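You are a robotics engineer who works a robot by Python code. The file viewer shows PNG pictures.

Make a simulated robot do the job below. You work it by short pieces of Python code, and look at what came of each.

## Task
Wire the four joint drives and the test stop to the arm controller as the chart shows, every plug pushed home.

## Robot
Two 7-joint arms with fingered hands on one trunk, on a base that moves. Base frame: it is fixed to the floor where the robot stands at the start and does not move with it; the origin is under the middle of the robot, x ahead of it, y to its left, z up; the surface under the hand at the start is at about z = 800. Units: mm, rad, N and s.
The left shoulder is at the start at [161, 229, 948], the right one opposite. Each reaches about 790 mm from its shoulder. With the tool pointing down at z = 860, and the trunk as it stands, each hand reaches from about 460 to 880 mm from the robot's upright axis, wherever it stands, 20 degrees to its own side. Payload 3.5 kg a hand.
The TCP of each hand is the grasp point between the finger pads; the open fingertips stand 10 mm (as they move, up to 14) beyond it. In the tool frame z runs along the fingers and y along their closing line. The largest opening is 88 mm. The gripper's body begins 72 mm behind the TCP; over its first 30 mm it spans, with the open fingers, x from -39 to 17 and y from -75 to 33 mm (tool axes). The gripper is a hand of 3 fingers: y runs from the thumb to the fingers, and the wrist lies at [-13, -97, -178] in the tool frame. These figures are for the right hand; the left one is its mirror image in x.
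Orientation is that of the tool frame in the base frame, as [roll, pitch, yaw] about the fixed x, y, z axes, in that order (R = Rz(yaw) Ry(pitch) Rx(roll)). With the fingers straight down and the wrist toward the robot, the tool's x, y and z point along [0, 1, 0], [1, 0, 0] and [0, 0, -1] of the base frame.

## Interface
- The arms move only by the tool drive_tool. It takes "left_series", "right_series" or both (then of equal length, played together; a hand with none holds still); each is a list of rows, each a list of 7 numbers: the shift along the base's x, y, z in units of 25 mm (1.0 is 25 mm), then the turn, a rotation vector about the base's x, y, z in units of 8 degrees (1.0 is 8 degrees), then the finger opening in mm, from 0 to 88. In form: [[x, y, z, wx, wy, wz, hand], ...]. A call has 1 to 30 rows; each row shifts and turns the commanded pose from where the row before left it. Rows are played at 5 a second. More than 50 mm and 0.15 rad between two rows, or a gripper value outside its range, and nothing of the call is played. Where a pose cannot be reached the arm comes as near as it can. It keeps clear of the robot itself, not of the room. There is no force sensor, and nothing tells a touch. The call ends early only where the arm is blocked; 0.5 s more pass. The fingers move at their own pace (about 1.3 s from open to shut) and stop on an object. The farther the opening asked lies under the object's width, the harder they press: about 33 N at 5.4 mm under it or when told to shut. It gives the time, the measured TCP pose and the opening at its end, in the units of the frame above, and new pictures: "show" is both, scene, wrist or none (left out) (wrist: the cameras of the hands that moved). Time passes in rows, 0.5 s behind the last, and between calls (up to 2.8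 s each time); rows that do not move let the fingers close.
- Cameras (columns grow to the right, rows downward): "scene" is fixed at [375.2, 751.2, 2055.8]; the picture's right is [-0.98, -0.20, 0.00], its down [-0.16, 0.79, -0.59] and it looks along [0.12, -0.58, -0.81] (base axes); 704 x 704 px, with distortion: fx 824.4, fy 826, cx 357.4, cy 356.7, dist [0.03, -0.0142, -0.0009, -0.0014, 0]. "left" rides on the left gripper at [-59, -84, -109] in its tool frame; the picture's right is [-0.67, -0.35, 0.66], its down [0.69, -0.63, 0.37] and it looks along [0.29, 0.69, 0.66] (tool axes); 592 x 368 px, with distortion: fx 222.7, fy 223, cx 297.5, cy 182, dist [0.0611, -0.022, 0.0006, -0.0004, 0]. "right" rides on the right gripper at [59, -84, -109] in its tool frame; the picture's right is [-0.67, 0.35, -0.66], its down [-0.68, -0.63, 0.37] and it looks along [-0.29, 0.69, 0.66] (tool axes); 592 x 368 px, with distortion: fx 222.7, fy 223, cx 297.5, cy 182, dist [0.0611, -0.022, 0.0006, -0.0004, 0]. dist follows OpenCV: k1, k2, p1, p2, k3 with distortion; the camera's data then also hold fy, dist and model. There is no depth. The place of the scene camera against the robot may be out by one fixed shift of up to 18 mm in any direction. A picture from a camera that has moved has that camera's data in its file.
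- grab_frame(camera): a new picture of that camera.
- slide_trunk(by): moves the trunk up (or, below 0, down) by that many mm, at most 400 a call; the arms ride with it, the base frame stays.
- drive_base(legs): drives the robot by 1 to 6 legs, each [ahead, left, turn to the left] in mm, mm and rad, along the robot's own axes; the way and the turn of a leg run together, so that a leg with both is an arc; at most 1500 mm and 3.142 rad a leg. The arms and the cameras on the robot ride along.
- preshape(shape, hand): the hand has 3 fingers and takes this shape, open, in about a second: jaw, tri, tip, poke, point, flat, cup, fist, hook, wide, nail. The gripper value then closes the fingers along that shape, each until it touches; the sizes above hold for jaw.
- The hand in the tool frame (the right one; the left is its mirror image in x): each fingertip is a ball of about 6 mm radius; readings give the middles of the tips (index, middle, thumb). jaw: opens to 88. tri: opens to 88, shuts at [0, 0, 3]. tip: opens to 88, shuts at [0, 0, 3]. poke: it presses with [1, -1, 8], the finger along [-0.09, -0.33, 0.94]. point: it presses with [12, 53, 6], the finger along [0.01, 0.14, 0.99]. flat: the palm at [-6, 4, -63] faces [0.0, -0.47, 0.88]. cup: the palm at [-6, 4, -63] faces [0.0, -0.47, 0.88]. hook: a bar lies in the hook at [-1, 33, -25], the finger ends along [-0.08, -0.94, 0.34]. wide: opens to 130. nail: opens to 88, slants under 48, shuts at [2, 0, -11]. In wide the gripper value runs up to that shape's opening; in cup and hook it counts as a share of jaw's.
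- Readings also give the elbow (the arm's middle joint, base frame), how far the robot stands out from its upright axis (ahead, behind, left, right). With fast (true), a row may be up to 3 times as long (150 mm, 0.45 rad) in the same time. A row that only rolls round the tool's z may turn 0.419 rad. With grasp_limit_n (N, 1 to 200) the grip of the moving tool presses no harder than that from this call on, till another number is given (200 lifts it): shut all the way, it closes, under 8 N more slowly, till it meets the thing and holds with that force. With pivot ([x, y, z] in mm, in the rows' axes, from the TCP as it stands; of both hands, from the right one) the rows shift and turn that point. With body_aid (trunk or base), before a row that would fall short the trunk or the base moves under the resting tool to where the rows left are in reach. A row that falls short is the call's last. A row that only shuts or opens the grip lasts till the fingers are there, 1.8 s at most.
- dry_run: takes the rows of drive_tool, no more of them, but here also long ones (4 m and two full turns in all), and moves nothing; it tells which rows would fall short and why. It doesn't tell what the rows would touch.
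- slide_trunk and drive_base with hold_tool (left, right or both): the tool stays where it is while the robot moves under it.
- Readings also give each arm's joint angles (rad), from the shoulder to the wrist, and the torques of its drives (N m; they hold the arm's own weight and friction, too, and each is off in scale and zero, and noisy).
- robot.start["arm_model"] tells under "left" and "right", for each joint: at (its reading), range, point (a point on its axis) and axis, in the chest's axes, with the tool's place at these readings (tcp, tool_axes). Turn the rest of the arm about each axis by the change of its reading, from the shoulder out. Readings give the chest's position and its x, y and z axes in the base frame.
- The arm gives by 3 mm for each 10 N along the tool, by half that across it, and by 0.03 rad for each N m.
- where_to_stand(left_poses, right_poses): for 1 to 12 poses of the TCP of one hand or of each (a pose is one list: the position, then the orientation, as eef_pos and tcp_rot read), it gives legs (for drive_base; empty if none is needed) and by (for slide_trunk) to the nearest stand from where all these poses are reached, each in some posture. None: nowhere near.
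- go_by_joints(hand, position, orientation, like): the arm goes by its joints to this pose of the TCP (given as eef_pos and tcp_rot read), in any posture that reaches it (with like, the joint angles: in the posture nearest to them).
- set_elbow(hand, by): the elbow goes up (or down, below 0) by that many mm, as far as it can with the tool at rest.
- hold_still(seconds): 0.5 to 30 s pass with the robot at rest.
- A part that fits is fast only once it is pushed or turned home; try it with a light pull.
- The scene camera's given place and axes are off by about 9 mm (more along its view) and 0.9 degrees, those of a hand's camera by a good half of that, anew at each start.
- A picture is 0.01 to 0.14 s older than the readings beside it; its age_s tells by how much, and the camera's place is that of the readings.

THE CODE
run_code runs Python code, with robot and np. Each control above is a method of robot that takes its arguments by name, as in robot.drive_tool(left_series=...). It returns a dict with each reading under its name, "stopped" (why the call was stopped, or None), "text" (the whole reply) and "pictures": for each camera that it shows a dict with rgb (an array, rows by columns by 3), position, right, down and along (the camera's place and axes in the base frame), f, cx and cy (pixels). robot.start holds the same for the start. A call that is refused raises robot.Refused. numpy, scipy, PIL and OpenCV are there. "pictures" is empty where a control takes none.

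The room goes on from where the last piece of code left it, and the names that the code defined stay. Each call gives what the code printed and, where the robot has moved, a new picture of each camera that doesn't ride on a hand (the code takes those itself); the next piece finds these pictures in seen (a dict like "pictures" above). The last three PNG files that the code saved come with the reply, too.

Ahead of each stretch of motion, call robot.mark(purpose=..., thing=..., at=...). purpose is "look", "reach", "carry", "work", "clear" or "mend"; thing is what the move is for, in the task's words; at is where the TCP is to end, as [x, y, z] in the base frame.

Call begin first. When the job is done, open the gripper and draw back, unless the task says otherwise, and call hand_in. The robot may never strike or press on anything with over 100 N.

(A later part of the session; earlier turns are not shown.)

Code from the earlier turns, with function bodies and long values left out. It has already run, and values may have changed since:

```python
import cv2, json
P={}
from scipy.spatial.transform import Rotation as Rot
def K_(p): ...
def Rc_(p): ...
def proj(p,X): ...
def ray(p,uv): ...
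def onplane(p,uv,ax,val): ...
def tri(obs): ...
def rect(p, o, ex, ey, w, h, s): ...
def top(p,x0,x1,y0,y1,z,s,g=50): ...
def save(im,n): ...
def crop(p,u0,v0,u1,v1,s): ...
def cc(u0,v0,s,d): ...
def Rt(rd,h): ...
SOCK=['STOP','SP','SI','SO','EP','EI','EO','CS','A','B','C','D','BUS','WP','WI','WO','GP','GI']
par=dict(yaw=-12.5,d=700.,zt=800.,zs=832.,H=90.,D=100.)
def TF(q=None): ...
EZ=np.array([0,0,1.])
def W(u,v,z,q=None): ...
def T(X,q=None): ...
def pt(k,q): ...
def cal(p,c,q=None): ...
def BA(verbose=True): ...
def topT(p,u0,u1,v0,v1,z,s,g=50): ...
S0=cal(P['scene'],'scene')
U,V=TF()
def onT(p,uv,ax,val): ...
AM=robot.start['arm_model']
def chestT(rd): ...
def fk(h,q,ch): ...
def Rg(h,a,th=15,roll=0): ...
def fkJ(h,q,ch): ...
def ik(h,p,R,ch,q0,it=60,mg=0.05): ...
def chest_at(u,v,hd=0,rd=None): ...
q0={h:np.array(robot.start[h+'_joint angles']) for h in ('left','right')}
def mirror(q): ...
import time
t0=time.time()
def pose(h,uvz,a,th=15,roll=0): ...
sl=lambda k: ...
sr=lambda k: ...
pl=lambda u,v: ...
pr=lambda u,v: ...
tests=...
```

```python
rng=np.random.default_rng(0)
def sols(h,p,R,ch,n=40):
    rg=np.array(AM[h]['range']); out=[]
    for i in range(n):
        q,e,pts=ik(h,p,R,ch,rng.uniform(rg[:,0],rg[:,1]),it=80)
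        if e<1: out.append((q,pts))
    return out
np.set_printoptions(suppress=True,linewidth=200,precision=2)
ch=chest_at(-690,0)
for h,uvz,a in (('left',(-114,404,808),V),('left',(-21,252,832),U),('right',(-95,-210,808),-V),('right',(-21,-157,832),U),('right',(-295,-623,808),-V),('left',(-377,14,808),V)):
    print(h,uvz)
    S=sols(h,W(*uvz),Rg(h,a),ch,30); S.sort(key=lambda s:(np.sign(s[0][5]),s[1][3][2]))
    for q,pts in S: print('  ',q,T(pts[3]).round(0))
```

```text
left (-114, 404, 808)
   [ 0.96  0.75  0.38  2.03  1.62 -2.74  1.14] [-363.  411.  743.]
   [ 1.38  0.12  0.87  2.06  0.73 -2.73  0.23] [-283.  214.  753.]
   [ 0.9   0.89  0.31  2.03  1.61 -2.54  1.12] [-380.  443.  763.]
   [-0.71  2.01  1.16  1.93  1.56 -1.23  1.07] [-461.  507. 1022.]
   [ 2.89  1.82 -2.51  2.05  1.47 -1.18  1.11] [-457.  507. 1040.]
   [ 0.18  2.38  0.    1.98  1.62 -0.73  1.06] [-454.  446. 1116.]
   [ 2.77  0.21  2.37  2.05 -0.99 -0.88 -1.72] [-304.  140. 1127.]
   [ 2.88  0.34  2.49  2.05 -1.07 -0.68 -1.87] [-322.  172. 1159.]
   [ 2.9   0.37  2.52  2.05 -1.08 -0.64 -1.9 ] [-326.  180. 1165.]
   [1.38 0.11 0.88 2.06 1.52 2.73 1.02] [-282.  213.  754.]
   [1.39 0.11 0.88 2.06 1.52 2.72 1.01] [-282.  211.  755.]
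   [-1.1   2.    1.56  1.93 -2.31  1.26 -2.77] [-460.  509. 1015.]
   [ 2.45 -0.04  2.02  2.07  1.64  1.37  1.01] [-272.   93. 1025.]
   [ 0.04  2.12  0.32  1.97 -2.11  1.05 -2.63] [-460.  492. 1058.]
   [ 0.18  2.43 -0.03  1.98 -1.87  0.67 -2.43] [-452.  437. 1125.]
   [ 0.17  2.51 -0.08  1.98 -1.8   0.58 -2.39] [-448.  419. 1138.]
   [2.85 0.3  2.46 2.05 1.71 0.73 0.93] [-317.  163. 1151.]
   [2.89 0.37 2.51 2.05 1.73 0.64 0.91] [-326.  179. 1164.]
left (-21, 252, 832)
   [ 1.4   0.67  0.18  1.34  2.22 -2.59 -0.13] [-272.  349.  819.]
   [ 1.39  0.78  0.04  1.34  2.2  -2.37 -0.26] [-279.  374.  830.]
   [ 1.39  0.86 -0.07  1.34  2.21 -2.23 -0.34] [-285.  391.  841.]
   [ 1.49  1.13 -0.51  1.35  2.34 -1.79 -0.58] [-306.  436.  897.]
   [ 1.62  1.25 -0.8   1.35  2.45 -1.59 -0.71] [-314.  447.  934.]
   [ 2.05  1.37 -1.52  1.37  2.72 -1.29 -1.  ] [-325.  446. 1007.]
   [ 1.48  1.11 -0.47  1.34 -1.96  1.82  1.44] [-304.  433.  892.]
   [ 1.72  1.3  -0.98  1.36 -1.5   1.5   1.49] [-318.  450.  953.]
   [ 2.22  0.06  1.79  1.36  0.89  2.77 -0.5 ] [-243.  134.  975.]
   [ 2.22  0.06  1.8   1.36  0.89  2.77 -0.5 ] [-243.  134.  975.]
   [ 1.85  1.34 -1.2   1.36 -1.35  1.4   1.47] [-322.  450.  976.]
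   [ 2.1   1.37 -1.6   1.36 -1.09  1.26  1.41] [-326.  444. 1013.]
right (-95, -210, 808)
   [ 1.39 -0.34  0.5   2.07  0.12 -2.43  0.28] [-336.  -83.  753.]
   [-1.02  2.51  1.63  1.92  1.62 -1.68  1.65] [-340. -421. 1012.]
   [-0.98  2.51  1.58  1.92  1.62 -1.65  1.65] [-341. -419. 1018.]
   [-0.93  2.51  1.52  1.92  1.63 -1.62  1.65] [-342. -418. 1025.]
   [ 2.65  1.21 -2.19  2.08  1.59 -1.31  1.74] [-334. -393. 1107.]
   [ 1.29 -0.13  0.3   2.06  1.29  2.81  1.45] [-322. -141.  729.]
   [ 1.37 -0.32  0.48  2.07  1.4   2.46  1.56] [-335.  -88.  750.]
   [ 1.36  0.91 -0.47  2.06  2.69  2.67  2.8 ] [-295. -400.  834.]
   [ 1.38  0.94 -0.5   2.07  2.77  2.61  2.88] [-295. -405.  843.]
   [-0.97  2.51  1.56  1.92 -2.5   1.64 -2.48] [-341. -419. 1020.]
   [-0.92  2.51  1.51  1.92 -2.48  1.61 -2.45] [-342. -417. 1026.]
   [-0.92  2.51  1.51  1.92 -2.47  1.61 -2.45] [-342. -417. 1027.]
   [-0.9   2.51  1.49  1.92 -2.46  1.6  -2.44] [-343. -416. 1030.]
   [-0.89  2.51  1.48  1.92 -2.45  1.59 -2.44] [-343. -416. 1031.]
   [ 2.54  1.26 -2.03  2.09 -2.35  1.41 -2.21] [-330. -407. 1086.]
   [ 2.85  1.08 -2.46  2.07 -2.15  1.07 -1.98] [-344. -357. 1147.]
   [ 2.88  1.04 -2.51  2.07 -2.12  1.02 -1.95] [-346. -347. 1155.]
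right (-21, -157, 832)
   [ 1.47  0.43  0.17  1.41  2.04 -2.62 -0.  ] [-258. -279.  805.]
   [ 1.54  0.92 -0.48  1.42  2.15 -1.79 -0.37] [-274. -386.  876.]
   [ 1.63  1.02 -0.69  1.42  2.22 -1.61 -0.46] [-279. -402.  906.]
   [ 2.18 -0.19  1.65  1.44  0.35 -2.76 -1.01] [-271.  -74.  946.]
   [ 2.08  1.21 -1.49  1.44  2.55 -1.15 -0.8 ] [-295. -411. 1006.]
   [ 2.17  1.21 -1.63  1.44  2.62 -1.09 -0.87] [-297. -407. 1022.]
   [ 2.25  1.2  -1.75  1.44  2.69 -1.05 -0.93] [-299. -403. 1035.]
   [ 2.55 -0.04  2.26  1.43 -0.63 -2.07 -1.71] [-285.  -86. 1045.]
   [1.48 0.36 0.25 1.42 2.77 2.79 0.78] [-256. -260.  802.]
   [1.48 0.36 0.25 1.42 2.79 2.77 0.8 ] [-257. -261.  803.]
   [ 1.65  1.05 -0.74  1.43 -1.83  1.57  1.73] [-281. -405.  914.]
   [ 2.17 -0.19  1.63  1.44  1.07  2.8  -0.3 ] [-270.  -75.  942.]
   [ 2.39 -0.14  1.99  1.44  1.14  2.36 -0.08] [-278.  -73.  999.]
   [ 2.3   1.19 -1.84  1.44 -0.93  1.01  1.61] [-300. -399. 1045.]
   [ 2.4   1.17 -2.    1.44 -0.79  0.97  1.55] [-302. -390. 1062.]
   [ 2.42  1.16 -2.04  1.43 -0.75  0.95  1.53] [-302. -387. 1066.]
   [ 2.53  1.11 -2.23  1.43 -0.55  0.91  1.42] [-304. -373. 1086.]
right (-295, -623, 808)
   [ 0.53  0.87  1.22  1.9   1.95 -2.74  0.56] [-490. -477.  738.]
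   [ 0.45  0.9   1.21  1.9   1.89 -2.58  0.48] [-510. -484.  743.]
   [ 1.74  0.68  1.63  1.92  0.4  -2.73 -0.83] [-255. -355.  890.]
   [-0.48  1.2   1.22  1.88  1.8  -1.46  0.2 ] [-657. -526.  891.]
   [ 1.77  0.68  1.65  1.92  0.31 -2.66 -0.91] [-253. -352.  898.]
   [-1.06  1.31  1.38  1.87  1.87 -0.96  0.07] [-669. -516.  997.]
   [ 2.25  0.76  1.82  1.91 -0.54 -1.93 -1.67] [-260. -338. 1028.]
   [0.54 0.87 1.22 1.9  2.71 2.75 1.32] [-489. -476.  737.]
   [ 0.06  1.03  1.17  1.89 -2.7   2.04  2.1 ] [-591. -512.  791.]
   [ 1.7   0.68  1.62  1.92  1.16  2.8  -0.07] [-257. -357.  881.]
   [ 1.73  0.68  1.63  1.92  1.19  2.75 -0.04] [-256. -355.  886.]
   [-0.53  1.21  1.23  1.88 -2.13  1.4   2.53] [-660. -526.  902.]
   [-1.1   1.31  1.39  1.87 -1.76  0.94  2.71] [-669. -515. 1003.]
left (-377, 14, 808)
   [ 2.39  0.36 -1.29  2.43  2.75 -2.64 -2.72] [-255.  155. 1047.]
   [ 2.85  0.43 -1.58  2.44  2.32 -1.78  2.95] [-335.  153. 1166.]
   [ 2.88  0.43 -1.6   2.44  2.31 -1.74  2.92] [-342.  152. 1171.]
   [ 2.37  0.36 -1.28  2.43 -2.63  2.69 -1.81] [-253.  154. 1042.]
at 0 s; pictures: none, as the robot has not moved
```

```python
def rodv(a,t):
    K=np.array([[0,-a[2],a[1]],[a[2],0,-a[0]],[-a[1],a[0],0]])
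    return np.eye(3)+np.sin(t)[:,None,None]*K+(1-np.cos(t))[:,None,None]*(K@K)
def fkv(h,Q,ch):
    m=AM[h]; n=len(Q); Rc,pc=ch; R=np.tile(Rc,(n,1,1)); t=np.tile(pc,(n,1)).astype(float); pts=[];axs=[]
    for i in range(7):
        p=np.array(m['point'][i]); a=np.array(m['axis'][i]); a=a/np.linalg.norm(a)
        pts.append(R@p+t); axs.append(R@a); Ri=rodv(a,Q[:,i]-m['at'][i])
        t=np.einsum('nij,nj->ni',R,p-Ri@p)+t; R=R@Ri
    pts=np.stack(pts,1); axs=np.stack(axs,1); p=R@np.array(m['tcp'])+t
    J=np.concatenate([np.cross(axs,p[:,None]-pts),axs*200],2).transpose(0,2,1)
    return R@np.array(m['tool_axes']).T,p,pts,J
def ikv(h,Pp,R,ch,Q0,it=150):
    rg=np.array(AM[h]['range']); lo,hi=rg[:,0],rg[:,1]; Q=np.array(np.broadcast_to(Q0,(len(Pp),7)))
    for k in range(it):
        Rk,pk,pts,J=fkv(h,Q,ch)
        e=np.c_[Pp-pk,200*Rot.from_matrix(R@Rk.transpose(0,2,1)).as_rotvec()]; n=np.linalg.norm(e,axis=1)
        e=e*np.minimum(1,40/(n+1e-9))[:,None]
        dl,dh=Q-lo,hi-Q; w=np.clip(np.minimum(dl,dh)/0.3,0.03,1)
        Jw=J*w[:,None,:]; Ji=(Jw.transpose(0,2,1)@np.linalg.inv(Jw@Jw.transpose(0,2,1)+9*np.eye(6)))*w[:,:,None]
        g=0.15*(np.exp(-dl/0.25)-np.exp(-dh/0.25))
        g+=(J[:,2,:]*0)
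        if k>it-15: g*=0
        dq=np.einsum('nij,nj->ni',Ji,e-np.einsum('nij,nj->ni',J,g))+g
        Q=np.clip(Q+dq,lo+.02,hi-.02)
    return Q,n,pts,np.minimum(Q-lo,hi-Q).min(1)
def hyp(dz,pitch,x):
    Rc=Rot.from_euler('y',np.radians(pitch)).as_matrix(); Rz=Rot.from_euler('z',np.radians(par['yaw'])).as_matrix()
    return Rz@Rc,Rz@np.array([x,0,935+dz])+W(-700,0,0)
dus=np.arange(800,249,-50); vs=np.arange(-300,701,100)
for dz,pitch,x in ((0,26,102),(100,15,60),(200,10,40),(200,26,102),(300,5,20)):
    print('trunk',dz,pitch,x, vs); ch=hyp(dz,pitch,x); out=[]
    for a,z in ((V,808),(U,832)):
        Pp=np.array([W(-700+du,v,z) for du in dus for v in vs]); best=np.full(len(Pp),-1.)
        for qq in ([2.0,1.2,-1.4,1.5,2.2,-1.5,0.3],[0.8,1.2,0,1.5,1.8,-1.8,0.5]):
            Q,n,pts,mg=ikv('left',Pp,Rg('left',a),ch,qq); ok=(n<1)&(pts[:,3,2]>880)&(Q[:,5]<0); best=np.maximum(best,np.where(ok,mg,-1))
        out.append(best.reshape(len(dus),-1))
    for i,du in enumerate(dus): print(du,'   '.join(''.join(' .' if m<0 else ' %d'%min(9,m*10) for m in o[i]) for o in out))
```

```text
trunk 0 26 102 [-300 -200 -100    0  100  200  300  400  500  600  700]
800  . . . . 7 9 9 8 . . .    . . . . . . . . . . .
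750  . . . 7 9 9 9 9 9 . .    . . . 6 7 7 4 . . . .
700  . . 4 8 9 9 9 9 9 8 .    . . 7 8 7 6 5 5 . . .
650  . . 6 8 7 6 6 7 8 8 3    . 5 9 8 7 5 4 3 3 . .
600  . 2 7 7 5 4 4 5 6 6 8    . 6 9 8 7 5 4 . 1 . .
550  . 3 6 6 3 2 2 3 5 4 5    3 7 8 6 5 5 3 . 0 0 .
500  . 3 5 4 2 0 0 2 3 3 4    4 7 6 4 3 3 2 0 . . .
450  . 3 4 3 0 . . 1 1 1 2    4 7 4 2 . 1 3 1 . . .
400  . 3 3 2 . . . . . 0 1    4 6 3 . . 0 2 0 . . .
350  . 2 2 1 . . . . . . 0    4 5 2 . . . 0 0 . . .
300  . 1 1 0 . . . . 0 . .    3 4 1 . . . . . . . .
250  . 0 0 . . . . . . . .    3 4 . . . . . . . . .
trunk 100 15 60 [-300 -200 -100    0  100  200  300  400  500  600  700]
800  . . . . . . 3 . . . .    . . . . . . . . . . .
750  . . . . 7 9 9 8 4 . .    . . . . . . . . . . .
700  . . . 6 9 9 9 9 9 2 .    . . . 7 8 8 6 . . . .
650  . . 4 8 9 8 8 9 9 9 .    . . 7 9 9 9 7 7 . . .
600  . . 5 8 7 6 6 7 9 9 5    . 5 8 9 9 8 7 5 5 . .
550  . 1 5 8 5 4 4 5 7 9 8    . 6 9 7 6 7 6 5 4 . .
500  . 2 5 6 3 2 2 3 5 8 9    3 6 7 5 4 4 6 4 3 3 .
450  . 2 5 4 2 0 0 1 4 7 9    3 6 5 3 2 3 4 4 2 2 .
400  . 2 3 2 0 . . 0 2 3 9    3 6 4 1 . 1 2 4 2 1 .
350  . 1 2 1 . . . . 1 2 3    3 6 2 . . . 1 3 2 0 .
300  . 1 2 0 . . . . 0 1 1    3 5 1 . . . 0 2 1 0 .
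250  . 0 1 . . . . . 0 . 0    2 4 . . . . . 2 1 . 4
trunk 200 10 40 [-300 -200 -100    0  100  200  300  400  500  600  700]
800  . . . . . . . . . . .    . . . . . . . . . . .
750  . . . . . 4 5 . . . .    . . . . . . . . . . .
700  . . . . 7 9 9 9 5 . .    . . . . 3 3 . . . . .
650  . . . 6 9 9 9 9 9 4 .    . . 3 8 8 9 7 . . . .
600  . . 3 7 9 8 8 9 9 9 .    . . 6 9 9 9 9 8 . . .
550  . . 4 7 7 6 6 7 9 9 5    . 4 8 9 8 9 9 7 6 . .
500  . . 4 7 6 4 4 5 7 9 8    . 5 8 7 6 6 8 7 6 . .
450  . 0 4 5 4 2 2 3 6 9 9    1 5 7 5 4 4 6 6 5 5 .
400  . 0 3 2 2 1 0 2 4 7 9    2 5 6 3 2 3 4 6 5 4 .
350  . 0 2 0 0 . . 1 3 6 9    2 5 4 2 1 1 2 5 4 3 .
300  . . 1 . . . . . 2 5 9    2 5 3 . . . 1 4 4 3 .
250  . . 0 . 0 . . . 1 5 9    1 4 2 . . . 0 3 4 2 2
trunk 200 26 102 [-300 -200 -100    0  100  200  300  400  500  600  700]
800  . . . . 3 7 7 5 . . .    . . . . . . . . . . .
750  . . . 5 9 9 9 9 7 . .    . . . 4 6 6 . . . . .
700  . . . 7 9 9 9 9 9 6 .    . . 6 9 9 9 9 4 . . .
650  . . 4 8 9 7 7 8 9 9 .    . 4 8 9 9 9 9 8 . . .
600  . . 5 8 7 5 5 6 8 9 6    . 5 9 9 8 8 8 7 6 . .
550  . 1 5 6 5 3 3 4 7 9 9    2 6 8 6 5 6 7 6 5 . .
500  . 1 5 4 3 2 2 3 5 8 9    3 6 7 4 3 4 5 6 5 4 .
450  . 1 3 1 2 0 0 1 4 7 9    3 6 5 3 2 2 3 6 4 3 .
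400  . 1 2 0 . . . 1 3 6 9    3 6 4 1 . 0 2 5 4 3 .
350  . 0 1 . . . . . 2 5 9    2 5 2 . . . 1 3 4 2 .
300  . . 0 . . . . . 1 4 9    2 4 1 . . . 0 2 3 2 2
250  . . . . . . . . 1 4 8    1 3 . . . . . 2 3 1 1
trunk 300 5 20 [-300 -200 -100    0  100  200  300  400  500  600  700]
800  . . . . . . . . . . .    . . . . . . . . . . .
750  . . . . . . . . . . .    . . . . . . . . . . .
700  . . . . . . 2 . . . .    . . . . . . . . . . .
650  . . . . 6 9 9 8 1 . .    . . . . . . . . . . .
600  . . . 4 7 9 9 9 9 . .    . . . 7 9 8 7 . . . .
550  . . 0 5 8 9 9 9 9 7 .    . . 5 8 9 9 9 7 . . .
500  . . 2 6 9 7 7 8 9 9 .    . 3 6 9 9 9 9 9 5 . .
450  . . 3 6 7 6 6 6 9 9 6    . 4 7 8 7 7 9 9 8 . .
400  . . 3 6 6 4 4 5 7 9 8    . 4 7 6 5 5 7 8 7 . .
350  . . 3 5 4 3 3 4 6 9 9    0 4 7 5 4 4 5 8 7 6 .
300  . . 2 5 3 2 2 3 5 8 9    0 4 6 3 2 3 4 6 6 6 .
250  . . 2 4 3 1 1 2 4 7 9    0 4 5 2 1 1 3 5 6 5 .
at 0 s; pictures: none, as the robot has not moved
```

```python
ST={'rd':robot.start}
def keep(r):
    ST['rd']=r
    if r.get('stopped'): print('STOPPED:',r['stopped'])
    return r
robot.mark(purpose='reach',thing='red cable',at=[float(x) for x in W(-51,272,900)])
r=keep(robot.drive_base(legs=[[0,-20,float(np.radians(par['yaw'])-0.003)]]))
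r=keep(robot.slide_trunk(by=110))
print(r['text'])
def snap(c):
    r=robot.grab_frame(camera=c); p=r['pictures'][c]; p['cam']=c; p['rd']={k:v for k,v in r.items() if k not in('pictures',)}; return p
P1={c:snap(c) for c in ('scene','left','right')}
print(P1['left']['rd'].keys())
for c in ('left','right'): save(crop(P1[c],0,0,592,368,2),c+'.png')
```

```text
clock: 3.5
left_eef_pos: [558.9, -51.4, 1229.1]
left_tcp_rot: [-3.137, -0.004, 1.336]
left_gripper_width: 87.7
left_shape: jaw
left_fingertips: [[-4.7, 49.6, 2.2], [9.3, 50.0, 3.7], [-0.2, -49.7, 1.4]]
left_joint angles: [2.498, 0.981, -1.421, 1.375, 2.332, -1.963, 1.585]
left_joint torques: [11.87, 1.93, 3.67, -2.38, -0.25, -0.14, 0.01]
left_elbow: [372.2, 227.5, 1285.9]
right_eef_pos: [323.0, -458.0, 1226.1]
right_tcp_rot: [-3.138, -0.003, 1.335]
right_gripper_width: 87.9
right_shape: jaw
right_fingertips: [[4.1, 48.8, 1.7], [-9.2, 50.0, 3.1], [-0.4, -49.8, 0.8]]
right_joint angles: [0.695, 2.428, 0.096, 1.702, 2.758, -1.59, 0.833]
right_joint torques: [4.74, 8.98, 4.45, -4.07, -0.09, 0.26, 0.08]
right_elbow: [-39.9, -465.5, 1282.8]
trunk travel left (down, up): [-150.0, 305.0]
robot x, y, heading: [-1.2, -20.5, -0.237]
stands out: [617.0, 260.0, 394.0, 516.0]
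chest position: [44.5, -31.0, 1063.8]
chest axes: [[0.941, -0.2273, -0.2507], [0.235, 0.972, 0.0009], [0.2435, -0.0597, 0.9681]]
dict_keys(['stopped', 'text', 'taken'])
at 3 s; pictures: scene, left.png, right.png
```

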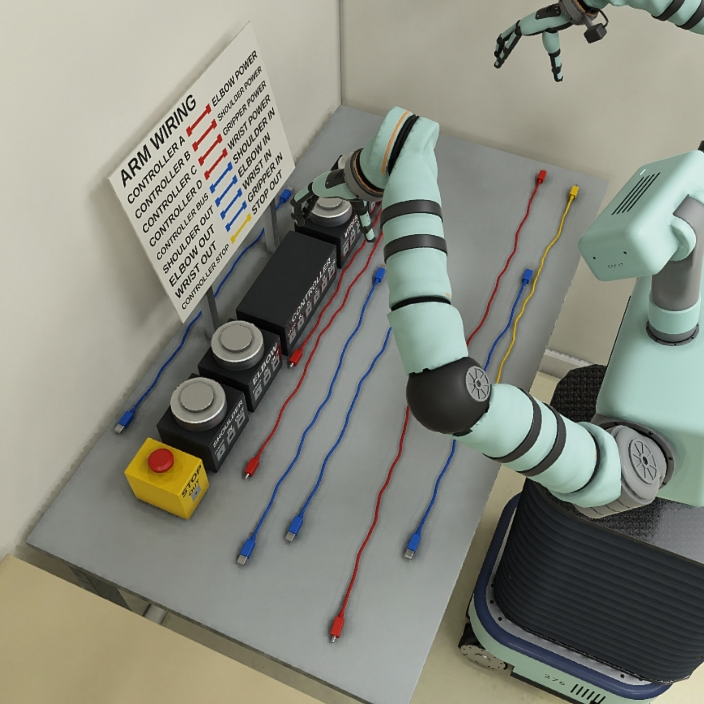

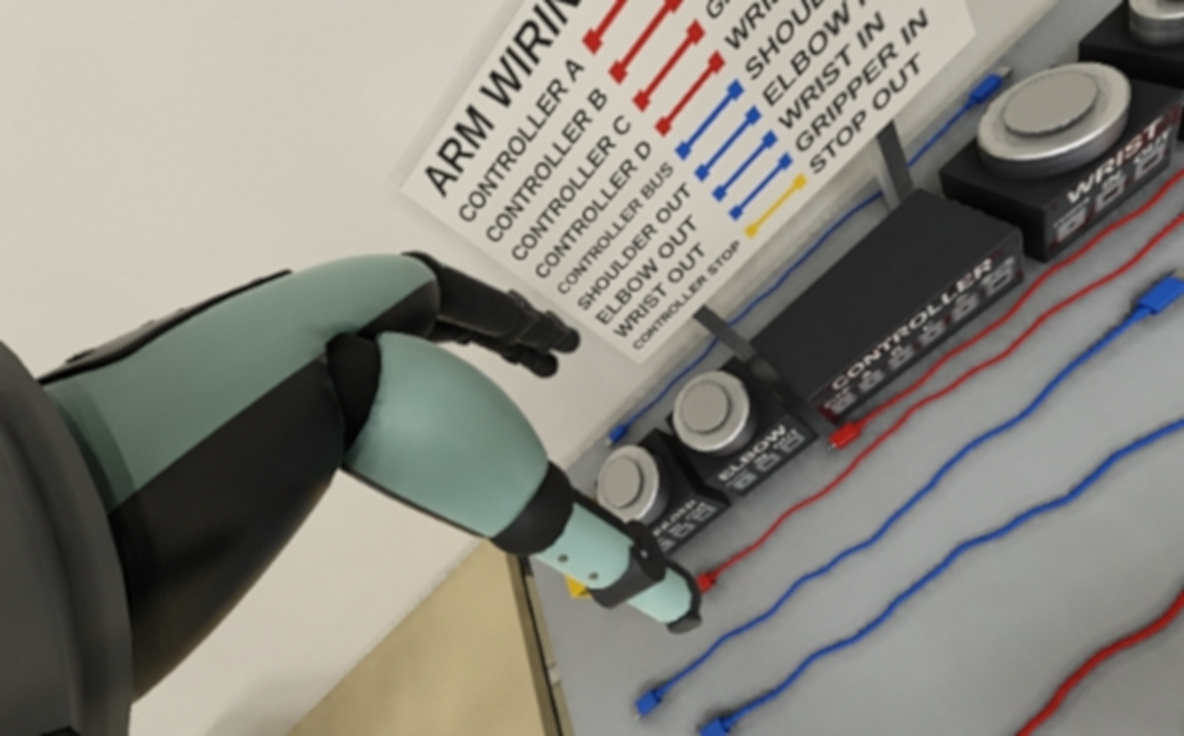

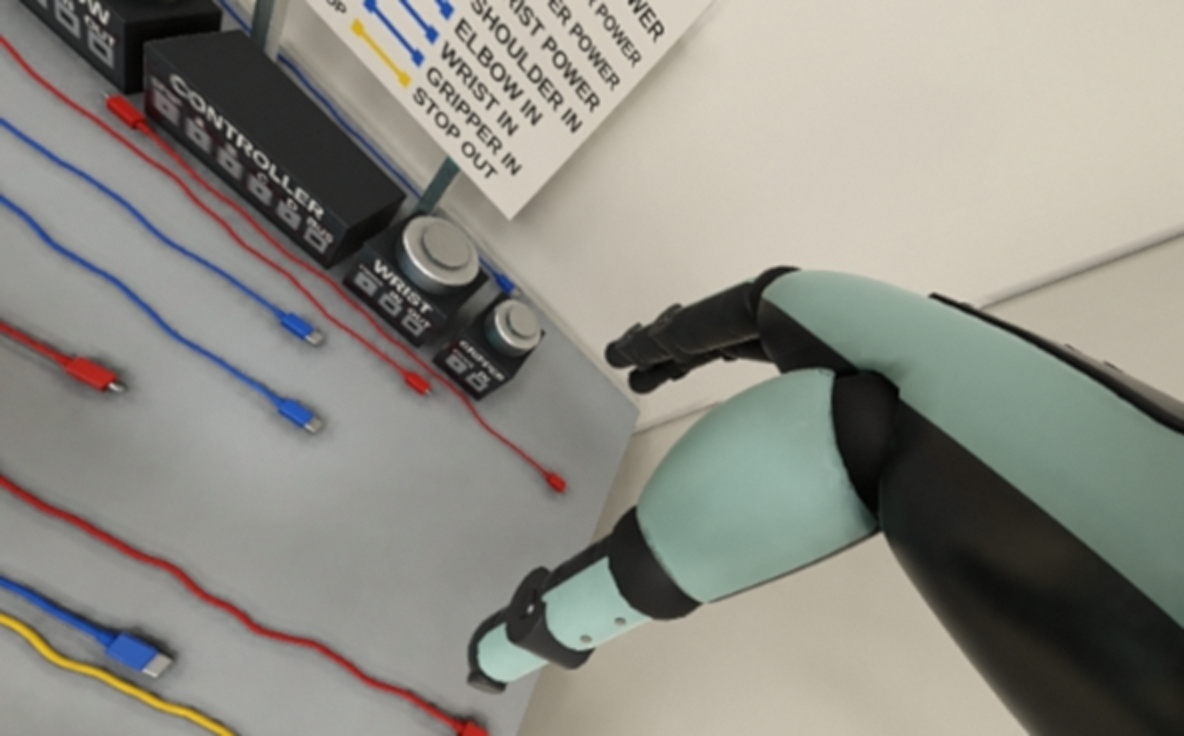

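```python
from scipy.spatial.transform import Slerp
from scipy.interpolate import PchipInterpolator
def cur(h): return Rt(ST['rd'],h)
OPEN={'left':88.,'right':88.}
def path(h,wps,step=38,rstep=0.125,start=None):
    # wps: list of (pos base, R, opening); returns function of s in [0,1] and needed rows
    R0,p0=start or cur(h); Ps=[p0]+[np.array(w[0],float) for w in wps]; Rs=[R0]+[w[1] for w in wps]; Os=[OPEN[h]]+[w[2] for w in wps]
    rot=Rot.from_matrix(Rs); L=[0]
    for i in range(1,len(Ps)):
        L.append(L[-1]+max(np.linalg.norm(Ps[i]-Ps[i-1])/step,(rot[i]*rot[i-1].inv()).magnitude()/rstep,1e-3))
    s=np.array(L)/L[-1]; fp=PchipInterpolator(s,np.array([T(p) for p in Ps])) if len(Ps)>2 else (lambda t: T(Ps[0])+np.outer(t,T(Ps[1])-T(Ps[0])))
    fr=Slerp(s,rot)
    return (lambda t:(np.array([W(*x) for x in fp(t)]),fr(t),np.interp(t,s,Os))),L[-1]
def ease(n):
    w=np.ones(n)
    if n>=4: w[0]=w[-1]=.5
    if n>=8: w[0]=w[-1]=.35; w[1]=w[-2]=.75
    t=np.r_[0,np.cumsum(w)]; return t/t[-1]
def rows_for(d,step=38,rstep=0.125,n=None):
    F={h:path(h,w,step,rstep) for h,w in d.items()}
    L=max(f[1] for f in F.values()); n=n or int(np.ceil(L+(1.8 if L>6 else 1 if L>3 else 0)))
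    while True:
        out={}; ok=True; t=ease(n)
        for h,(f,_) in F.items():
            p,r,o=f(t); dp=np.diff(p,axis=0); dr=(r[1:]*r[:-1].inv()).as_rotvec()
            ok&=np.linalg.norm(dp,axis=1).max()<49 and np.linalg.norm(dr,axis=1).max()<0.148
            out[h]=np.c_[dp/25,np.degrees(dr)/8,o[1:]]
        if ok: return out
        n+=1
def dry(d,**k):
    rw=rows_for(d,**k); n=len(next(iter(rw.values())))
    if n>30: rw=rows_for(d,n=30) if False else {h:np.array([np.r_[x[i:i+2,:3].sum(0),np.degrees((Rot.from_rotvec(np.radians(8*x[min(i+1,n-1),3:6]*(i+1<n)))*Rot.from_rotvec(np.radians(8*x[i,3:6]))).as_rotvec())/8,x[i,6]] for i in range(0,n,2)]) for h,x in rw.items()}
    print(n,'rows:',robot.dry_run(**{h+'_series':x.tolist() for h,x in rw.items()})['text'])
def status(hs=('left','right')):
    rd=ST['rd']
    for h in hs:
        R,p=Rt(rd,h); print(h,'T',T(p).round(1),'open',rd[h+'_gripper_width'],'elbow',T(rd[h+'_elbow']).round(0),'q',np.array(rd[h+'_joint angles']))
def go(d,tail=0,quiet=False,extra={},**k):
    rw=rows_for(d,**k)
    if tail: rw={h:np.r_[x,np.tile(np.r_[np.zeros(6),x[-1,6]],(tail,1))] for h,x in rw.items()}
    n=len(next(iter(rw.values())))
    for i in range(0,n,30):
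        r=keep(robot.drive_tool(**{h+'_series':x[i:i+30].tolist() for h,x in rw.items()},**extra))
        for h in d: OPEN[h]=float(rw[h][min(i+29,n-1),6])
        if r.get('stopped'): print(r['text']); break
    if not quiet:
        status(d.keys())
        for h,w in d.items():
            R,p=cur(h); print('  err',h,(T(p)-T(w[-1][0])).round(1),np.degrees(Rot.from_matrix(R@w[-1][1].T).as_rotvec()).round(1))
    return r
def wp(h,uvz,a,o,th=15,roll=0): return (W(*uvz),Rg(h,a,th,roll),o)
status()
dry({'left':[wp('left',(-75,272,900),V,30),wp('left',(-51,272,808),V,30),wp('left',(-150,230,930),U+V,30),wp('left',(-80,154,850),U,30),wp('left',(-21,154,832),U,30)],
     'right':[wp('right',(-75,-342,900),-V,30),wp('right',(-40,-342,808),-V,30),wp('right',(-150,-200,930),U-V,30),wp('right',(-80,-17,850),U,30),wp('right',(-21,-17,832),U,30)]})
```

```text
left T [-125.9   81.2 1229.1] open 87.7 elbow [-373.  308. 1286.] q [ 2.5   0.98 -1.42  1.38  2.33 -1.96  1.58]
right T [-259.8 -369.4 1226.1] open 87.9 elbow [-611. -462. 1283.] q [ 0.69  2.43  0.1   1.7   2.76 -1.59  0.83]
29 rows: right hand would fall short: row 12, 13, 23, 24, 25, 26, 27, 28, 29 (row 12: joint 1, 2 at its end (1 is at the shoulder); short by 5.0 mm and 0.0 rad; another posture of the arm reaches the last pose; with body_aid the robot looks for a place from which the rows are in reach)
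left fingertips at the last pose, as now bent (base frame): [[659.0, -50.0, 833.0], [672.0, -54.0, 836.0], [687.0, 45.0, 835.0]]
right fingertips at the last pose, as now bent (base frame): [[642.0, -121.0, 831.0], [655.0, -123.0, 834.0], [623.0, -218.0, 833.0]]
at 3 s; pictures: scene
```

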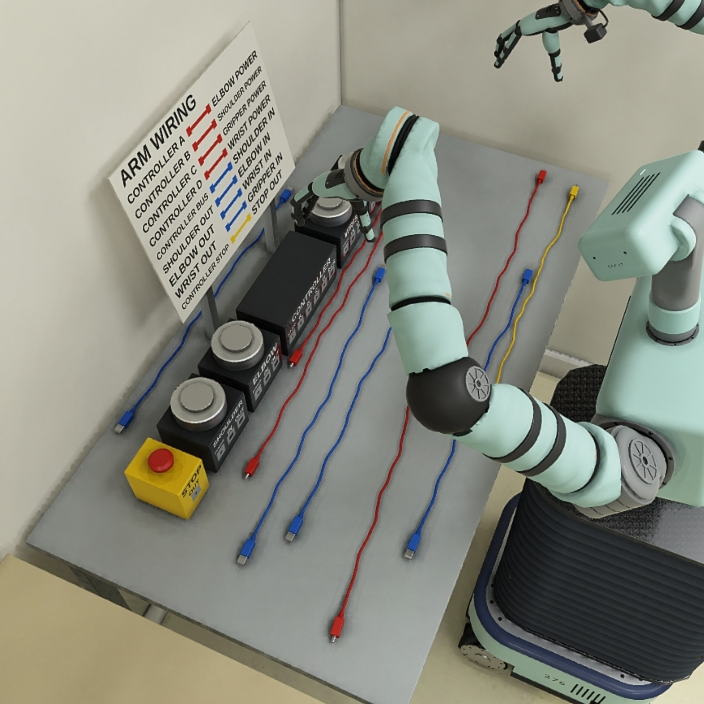

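```python
ch=chestT(ST['rd']); qr=np.array(ST['rd']['right_joint angles'])
Ph=np.array([W(-85,-345,940)]); Rh=Rg('right',-V)
for qq in ([2.0,1.2,-1.4,1.5,2.2,-1.5,0.3],[1.2,1.2,-0.3,1.5,1.8,-1.8,0.8],[1.6,1.2,-.8,1.5,1.8,-1.8,0.8]):
    Q,n,pts,mg=ikv('right',Ph,Rh,ch,qq); print(Q,n,T(pts[0,3]),mg)
    q,e,pts=ik('right',Ph[0],Rh,ch,qq); print('  ',q,e,T(pts[3]))
    QQ=qr+np.linspace(0,1,9)[:,None]*(q-qr); Rk,pk,pts,J=fkv('right',QQ,ch)
    print(np.c_[T(pk),T(pts[:,3]),T(pts[:,5])].round(0))
```

```text
[[ 1.72  1.44 -1.38  1.86  1.53 -1.45  1.27]] [0.] [-402.15 -494.7  1134.84] [0.65]
   [ 1.9   1.45 -1.61  1.86  1.53 -1.35  1.28] 0.04010826347147784 [-403.76 -488.68 1158.19]
[[-266. -367. 1229. -610. -459. 1281. -364. -379. 1406.]
 [-252. -422. 1196. -607. -489. 1250. -353. -434. 1372.]
 [-232. -458. 1152. -595. -513. 1219. -333. -470. 1328.]
 [-208. -472. 1103. -572. -529. 1190. -304. -484. 1282.]
 [-180. -467. 1055. -543. -537. 1167. -270. -476. 1236.]
 [-152. -446. 1013. -508. -537. 1152. -238. -450. 1197.]
 [-126. -415.  979. -471. -528. 1145. -210. -409. 1163.]
 [-104. -379.  954. -436. -512. 1147. -191. -361. 1136.]
 [ -85. -345.  940. -404. -489. 1158. -182. -311. 1115.]]
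[[ 1.19  1.25 -0.63  1.84  1.51 -1.86  1.25]] [0.] [-390.3  -493.7  1038.62] [0.67]
   [ 1.14  1.19 -0.54  1.84  1.5  -1.93  1.24] 0.2267535284887035 [-387.54 -489.3  1022.49]
[[-266. -367. 1229. -610. -459. 1281. -364. -379. 1406.]
 [-251. -412. 1194. -595. -491. 1249. -346. -419. 1373.]
 [-233. -443. 1153. -575. -516. 1214. -323. -446. 1335.]
 [-211. -461. 1109. -550. -533. 1178. -297. -459. 1293.]
 [-187. -464. 1065. -520. -542. 1142. -268. -456. 1250.]
 [-161. -453. 1024. -488. -541. 1108. -240. -439. 1210.]
 [-134. -429.  988. -455. -532. 1075. -215. -408. 1173.]
 [-108. -393.  960. -421. -515. 1047. -195. -364. 1141.]
 [ -85. -345.  940. -388. -489. 1022. -182. -311. 1115.]]
[[ 1.35  1.34 -0.87  1.85  1.52 -1.7   1.26]] [0.] [-395.77 -498.99 1075.36] [0.66]
   [ 1.36  1.35 -0.88  1.85  1.52 -1.69  1.26] 0.23375394376038963 [-396.19 -499.21 1077.43]
[[-266. -367. 1229. -610. -459. 1281. -364. -379. 1406.]
 [-251. -414. 1196. -600. -489. 1251. -349. -422. 1374.]
 [-233. -447. 1155. -583. -512. 1220. -327. -451. 1335.]
 [-212. -465. 1111. -561. -529. 1189. -301. -465. 1293.]
 [-187. -467. 1066. -533. -539. 1160. -272. -462. 1251.]
 [-161. -454. 1025. -501. -540. 1133. -242. -443. 1210.]
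 [-134. -429.  989. -467. -534. 1109. -216. -410. 1174.]
 [-108. -392.  961. -431. -520. 1091. -195. -365. 1142.]
 [ -85. -345.  940. -396. -499. 1077. -182. -311. 1115.]]
at 3 s; pictures: none, as the robot has not moved
```

```python
def mark(p,th,uvz): robot.mark(purpose=p,thing=th,at=[round(float(x),1) for x in W(*uvz)])
mark('reach','red cable',(-85,-345,940))
ps=pose('right',(-85,-345,940),-V)
r=keep(robot.go_by_joints(hand='right',position=ps[:3],orientation=ps[3:],like=[1.36,1.35,-0.88,1.85,1.52,-1.69,1.26]))
status()
def snap(c):
    r=robot.grab_frame(camera=c); p=r['pictures'][c]; p['cam']=c; p['rd']=ST['rd']; return p
P2={'right':snap('right')}
mark('reach','red cable',(-62,272,865))
r=go({'left':[wp('left',(-62,272,865),V,30)],'right':[wp('right',(-62,-343,865),-V,30)]})
print(r['left_fingertips'],r['right_fingertips'])
P3={c:snap(c) for c in ('scene','left','right')}
for c in ('left','right'): save(crop(P3[c],0,0,592,368,2.5),c+'.png')
save(crop(P2['right'],0,0,592,368,2.5),'a.png')
```

```text
left T [-128.    80.9 1232.3] open 87.7 elbow [-374.  310. 1288.] q [ 2.49  0.99 -1.42  1.39  2.32 -1.95  1.59]
right T [ -85.7 -344.4  940.3] open 87.8 elbow [-398. -502. 1080.] q [ 1.34  1.35 -0.87  1.87  1.52 -1.7   1.27]
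left T [-63.5 273.4 866.2] open 29.0 elbow [-368.  432. 1116.] q [ 1.68  1.28 -1.52  1.8   1.33 -1.32  1.4 ]
right T [ -60.9 -344.3  865.1] open 29.6 elbow [-388. -490. 1040.] q [ 1.22  1.24 -0.91  1.76  1.3  -1.54  1.23]
  err left [-1.5  1.4  1.2] [-0.3  0.2 -0.1]
  err right [ 1.1 -1.3  0.1] [-0.   0.   0.1]
[[-5.2, 20.3, 2.9], [8.5, 21.2, 2.9], [-0.2, -20.8, 2.7]] [[4.6, 21.6, 3.3], [-8.8, 21.0, 3.8], [-0.1, -22.2, 3.0]]
at 10 s; pictures: scene, left.png, right.png, a.png
```

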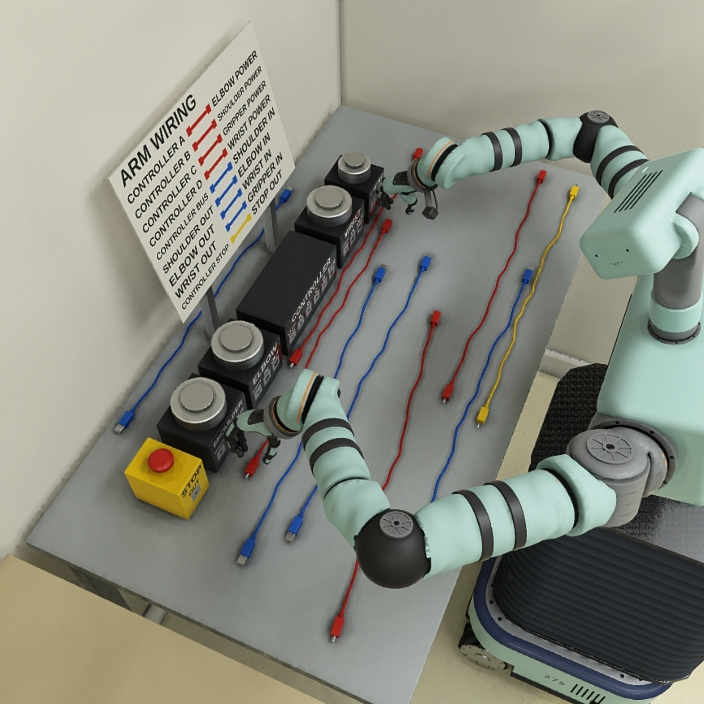

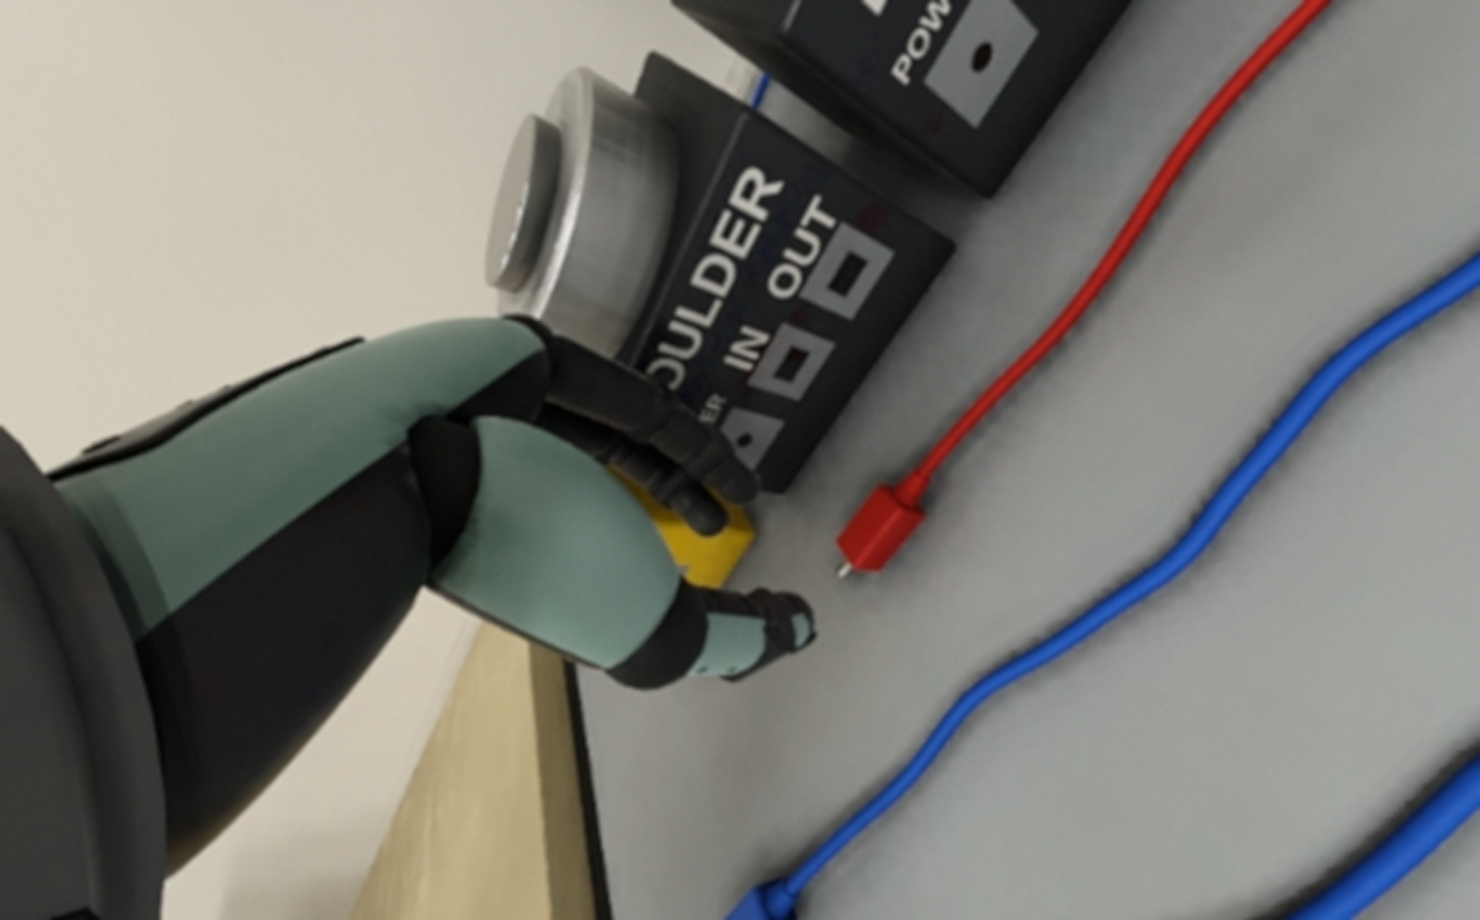

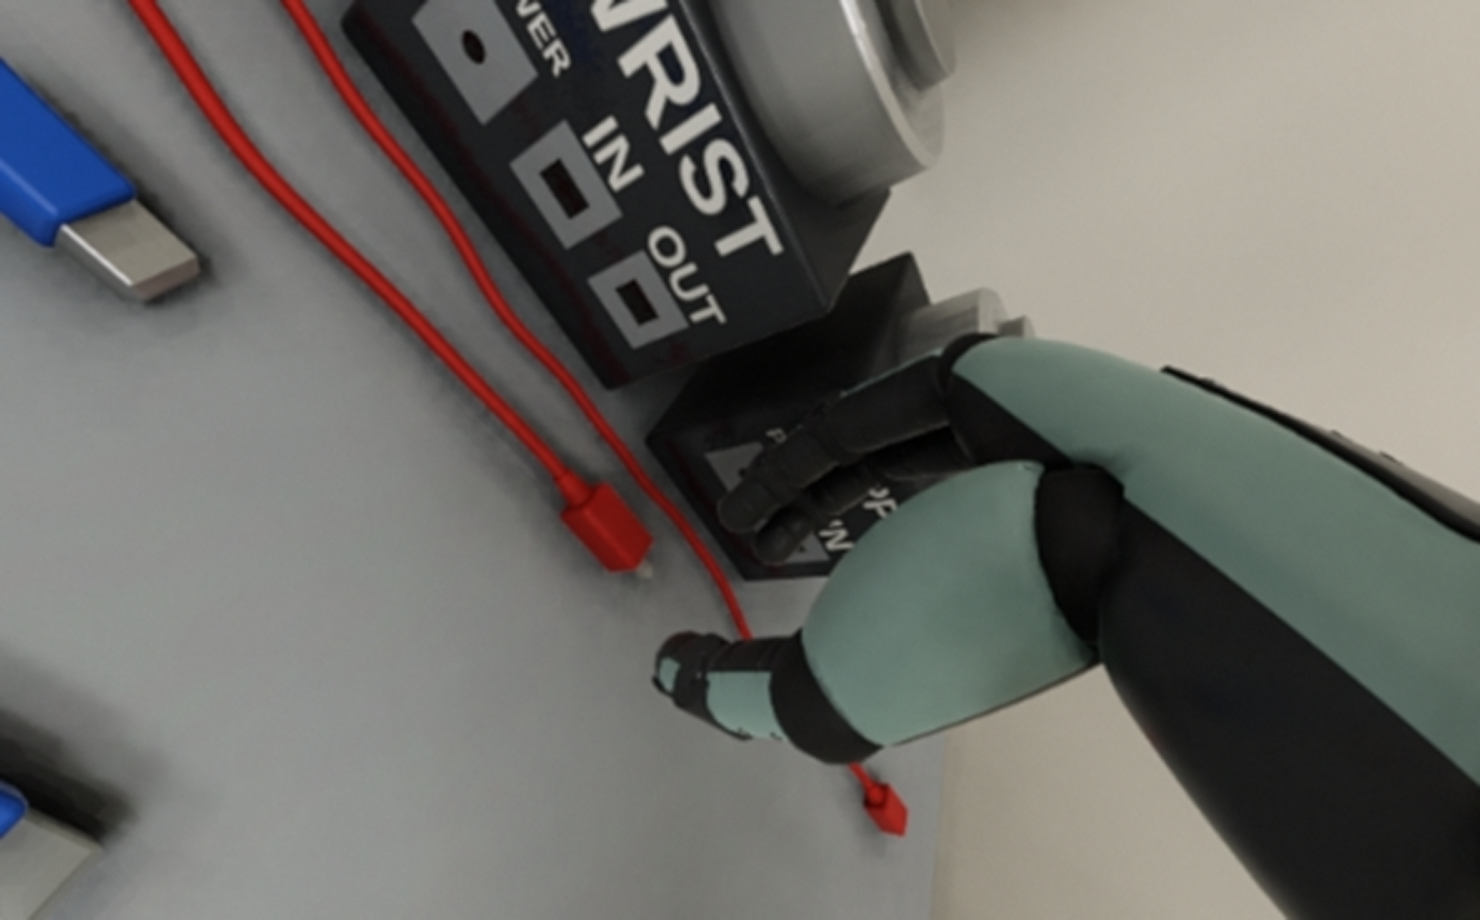

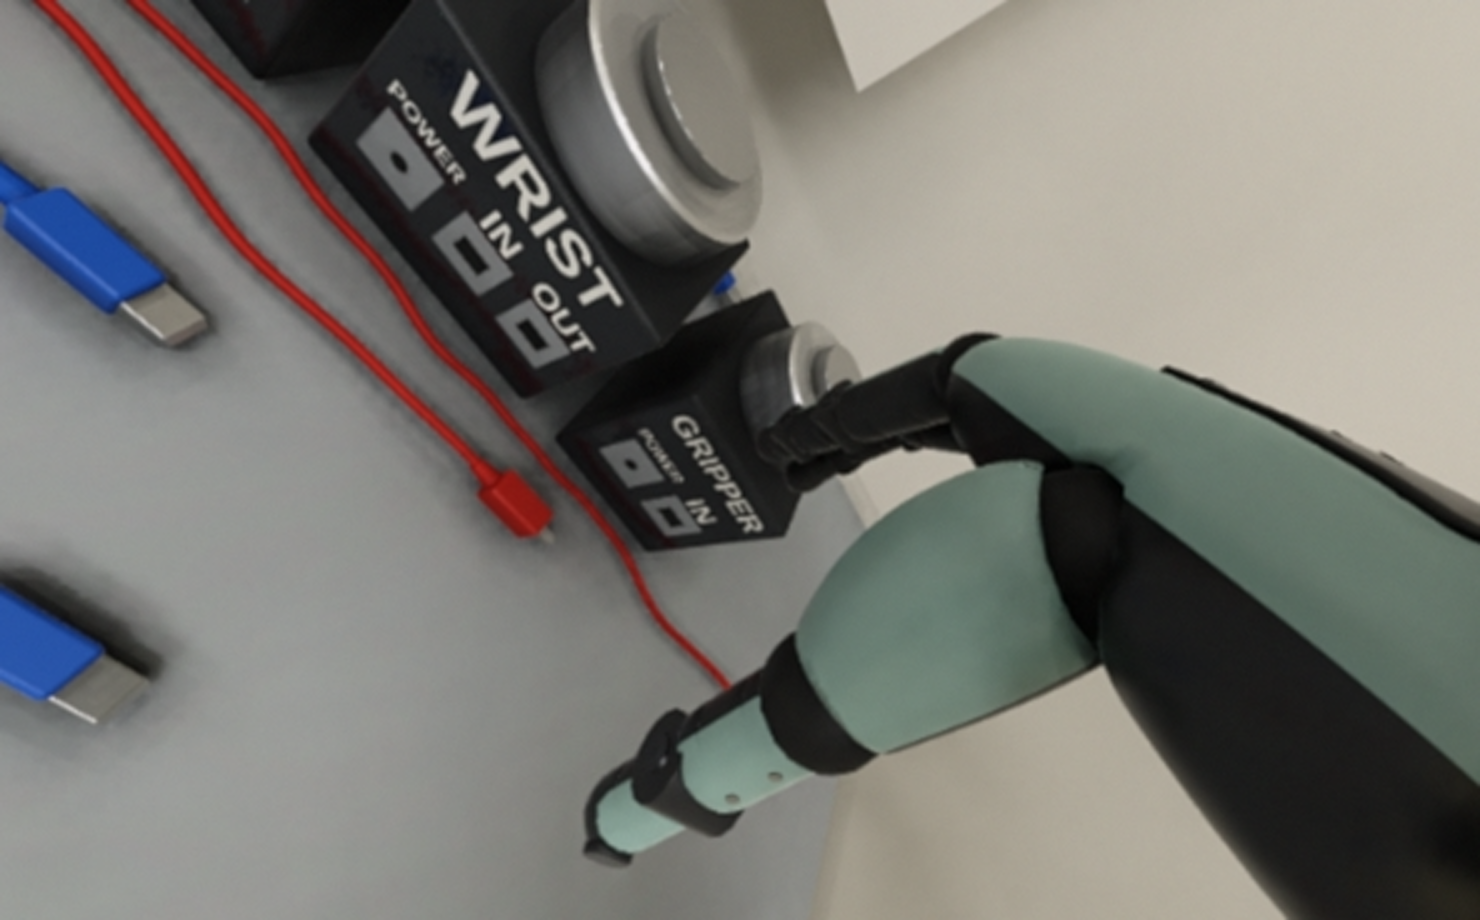

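```python
def C(p): return cal(p,p['cam'])
for c in P: P[c]['cam']=c; P[c]['rd']=robot.start
def panel(p,v1,v0,z0=795,z1=895,s=6,u=0):
    U,V=TF(); return rect(C(p),W(u,v1,z1),-V,-EZ,v1-v0,z1-z0,s).copy()
def panel_mark(p,v1,v0,z0=795,z1=895,s=6):
    im=panel(p,v1,v0,z0,z1,s)
    for k in SOCK: cv2.drawMarker(im,(int(round((v1-par['v_'+k])*s)),int(round((z1-par['zs'])*s))),(0,255,0),cv2.MARKER_CROSS,14,1)
    return im
save(np.vstack([panel_mark(P3['left'],340,110),panel_mark(P3['right'],-190,-420),panel_mark(P2['right'],-190,-420)]),'a.png')
save(np.vstack([topT(C(P3['left']),-80,-20,240,330,806,12,10),topT(C(P3['right']),-70,-10,-390,-300,806,12,10)]),'b.png')
save(np.vstack([topT(C(P2['right']),-120,-70,-260,-170,805,12,10),topT(C(P3['right']),-120,-70,-260,-170,805,12,10)]),'c.png')
```

```text
at 10 s; pictures: a.png, b.png, c.png
```

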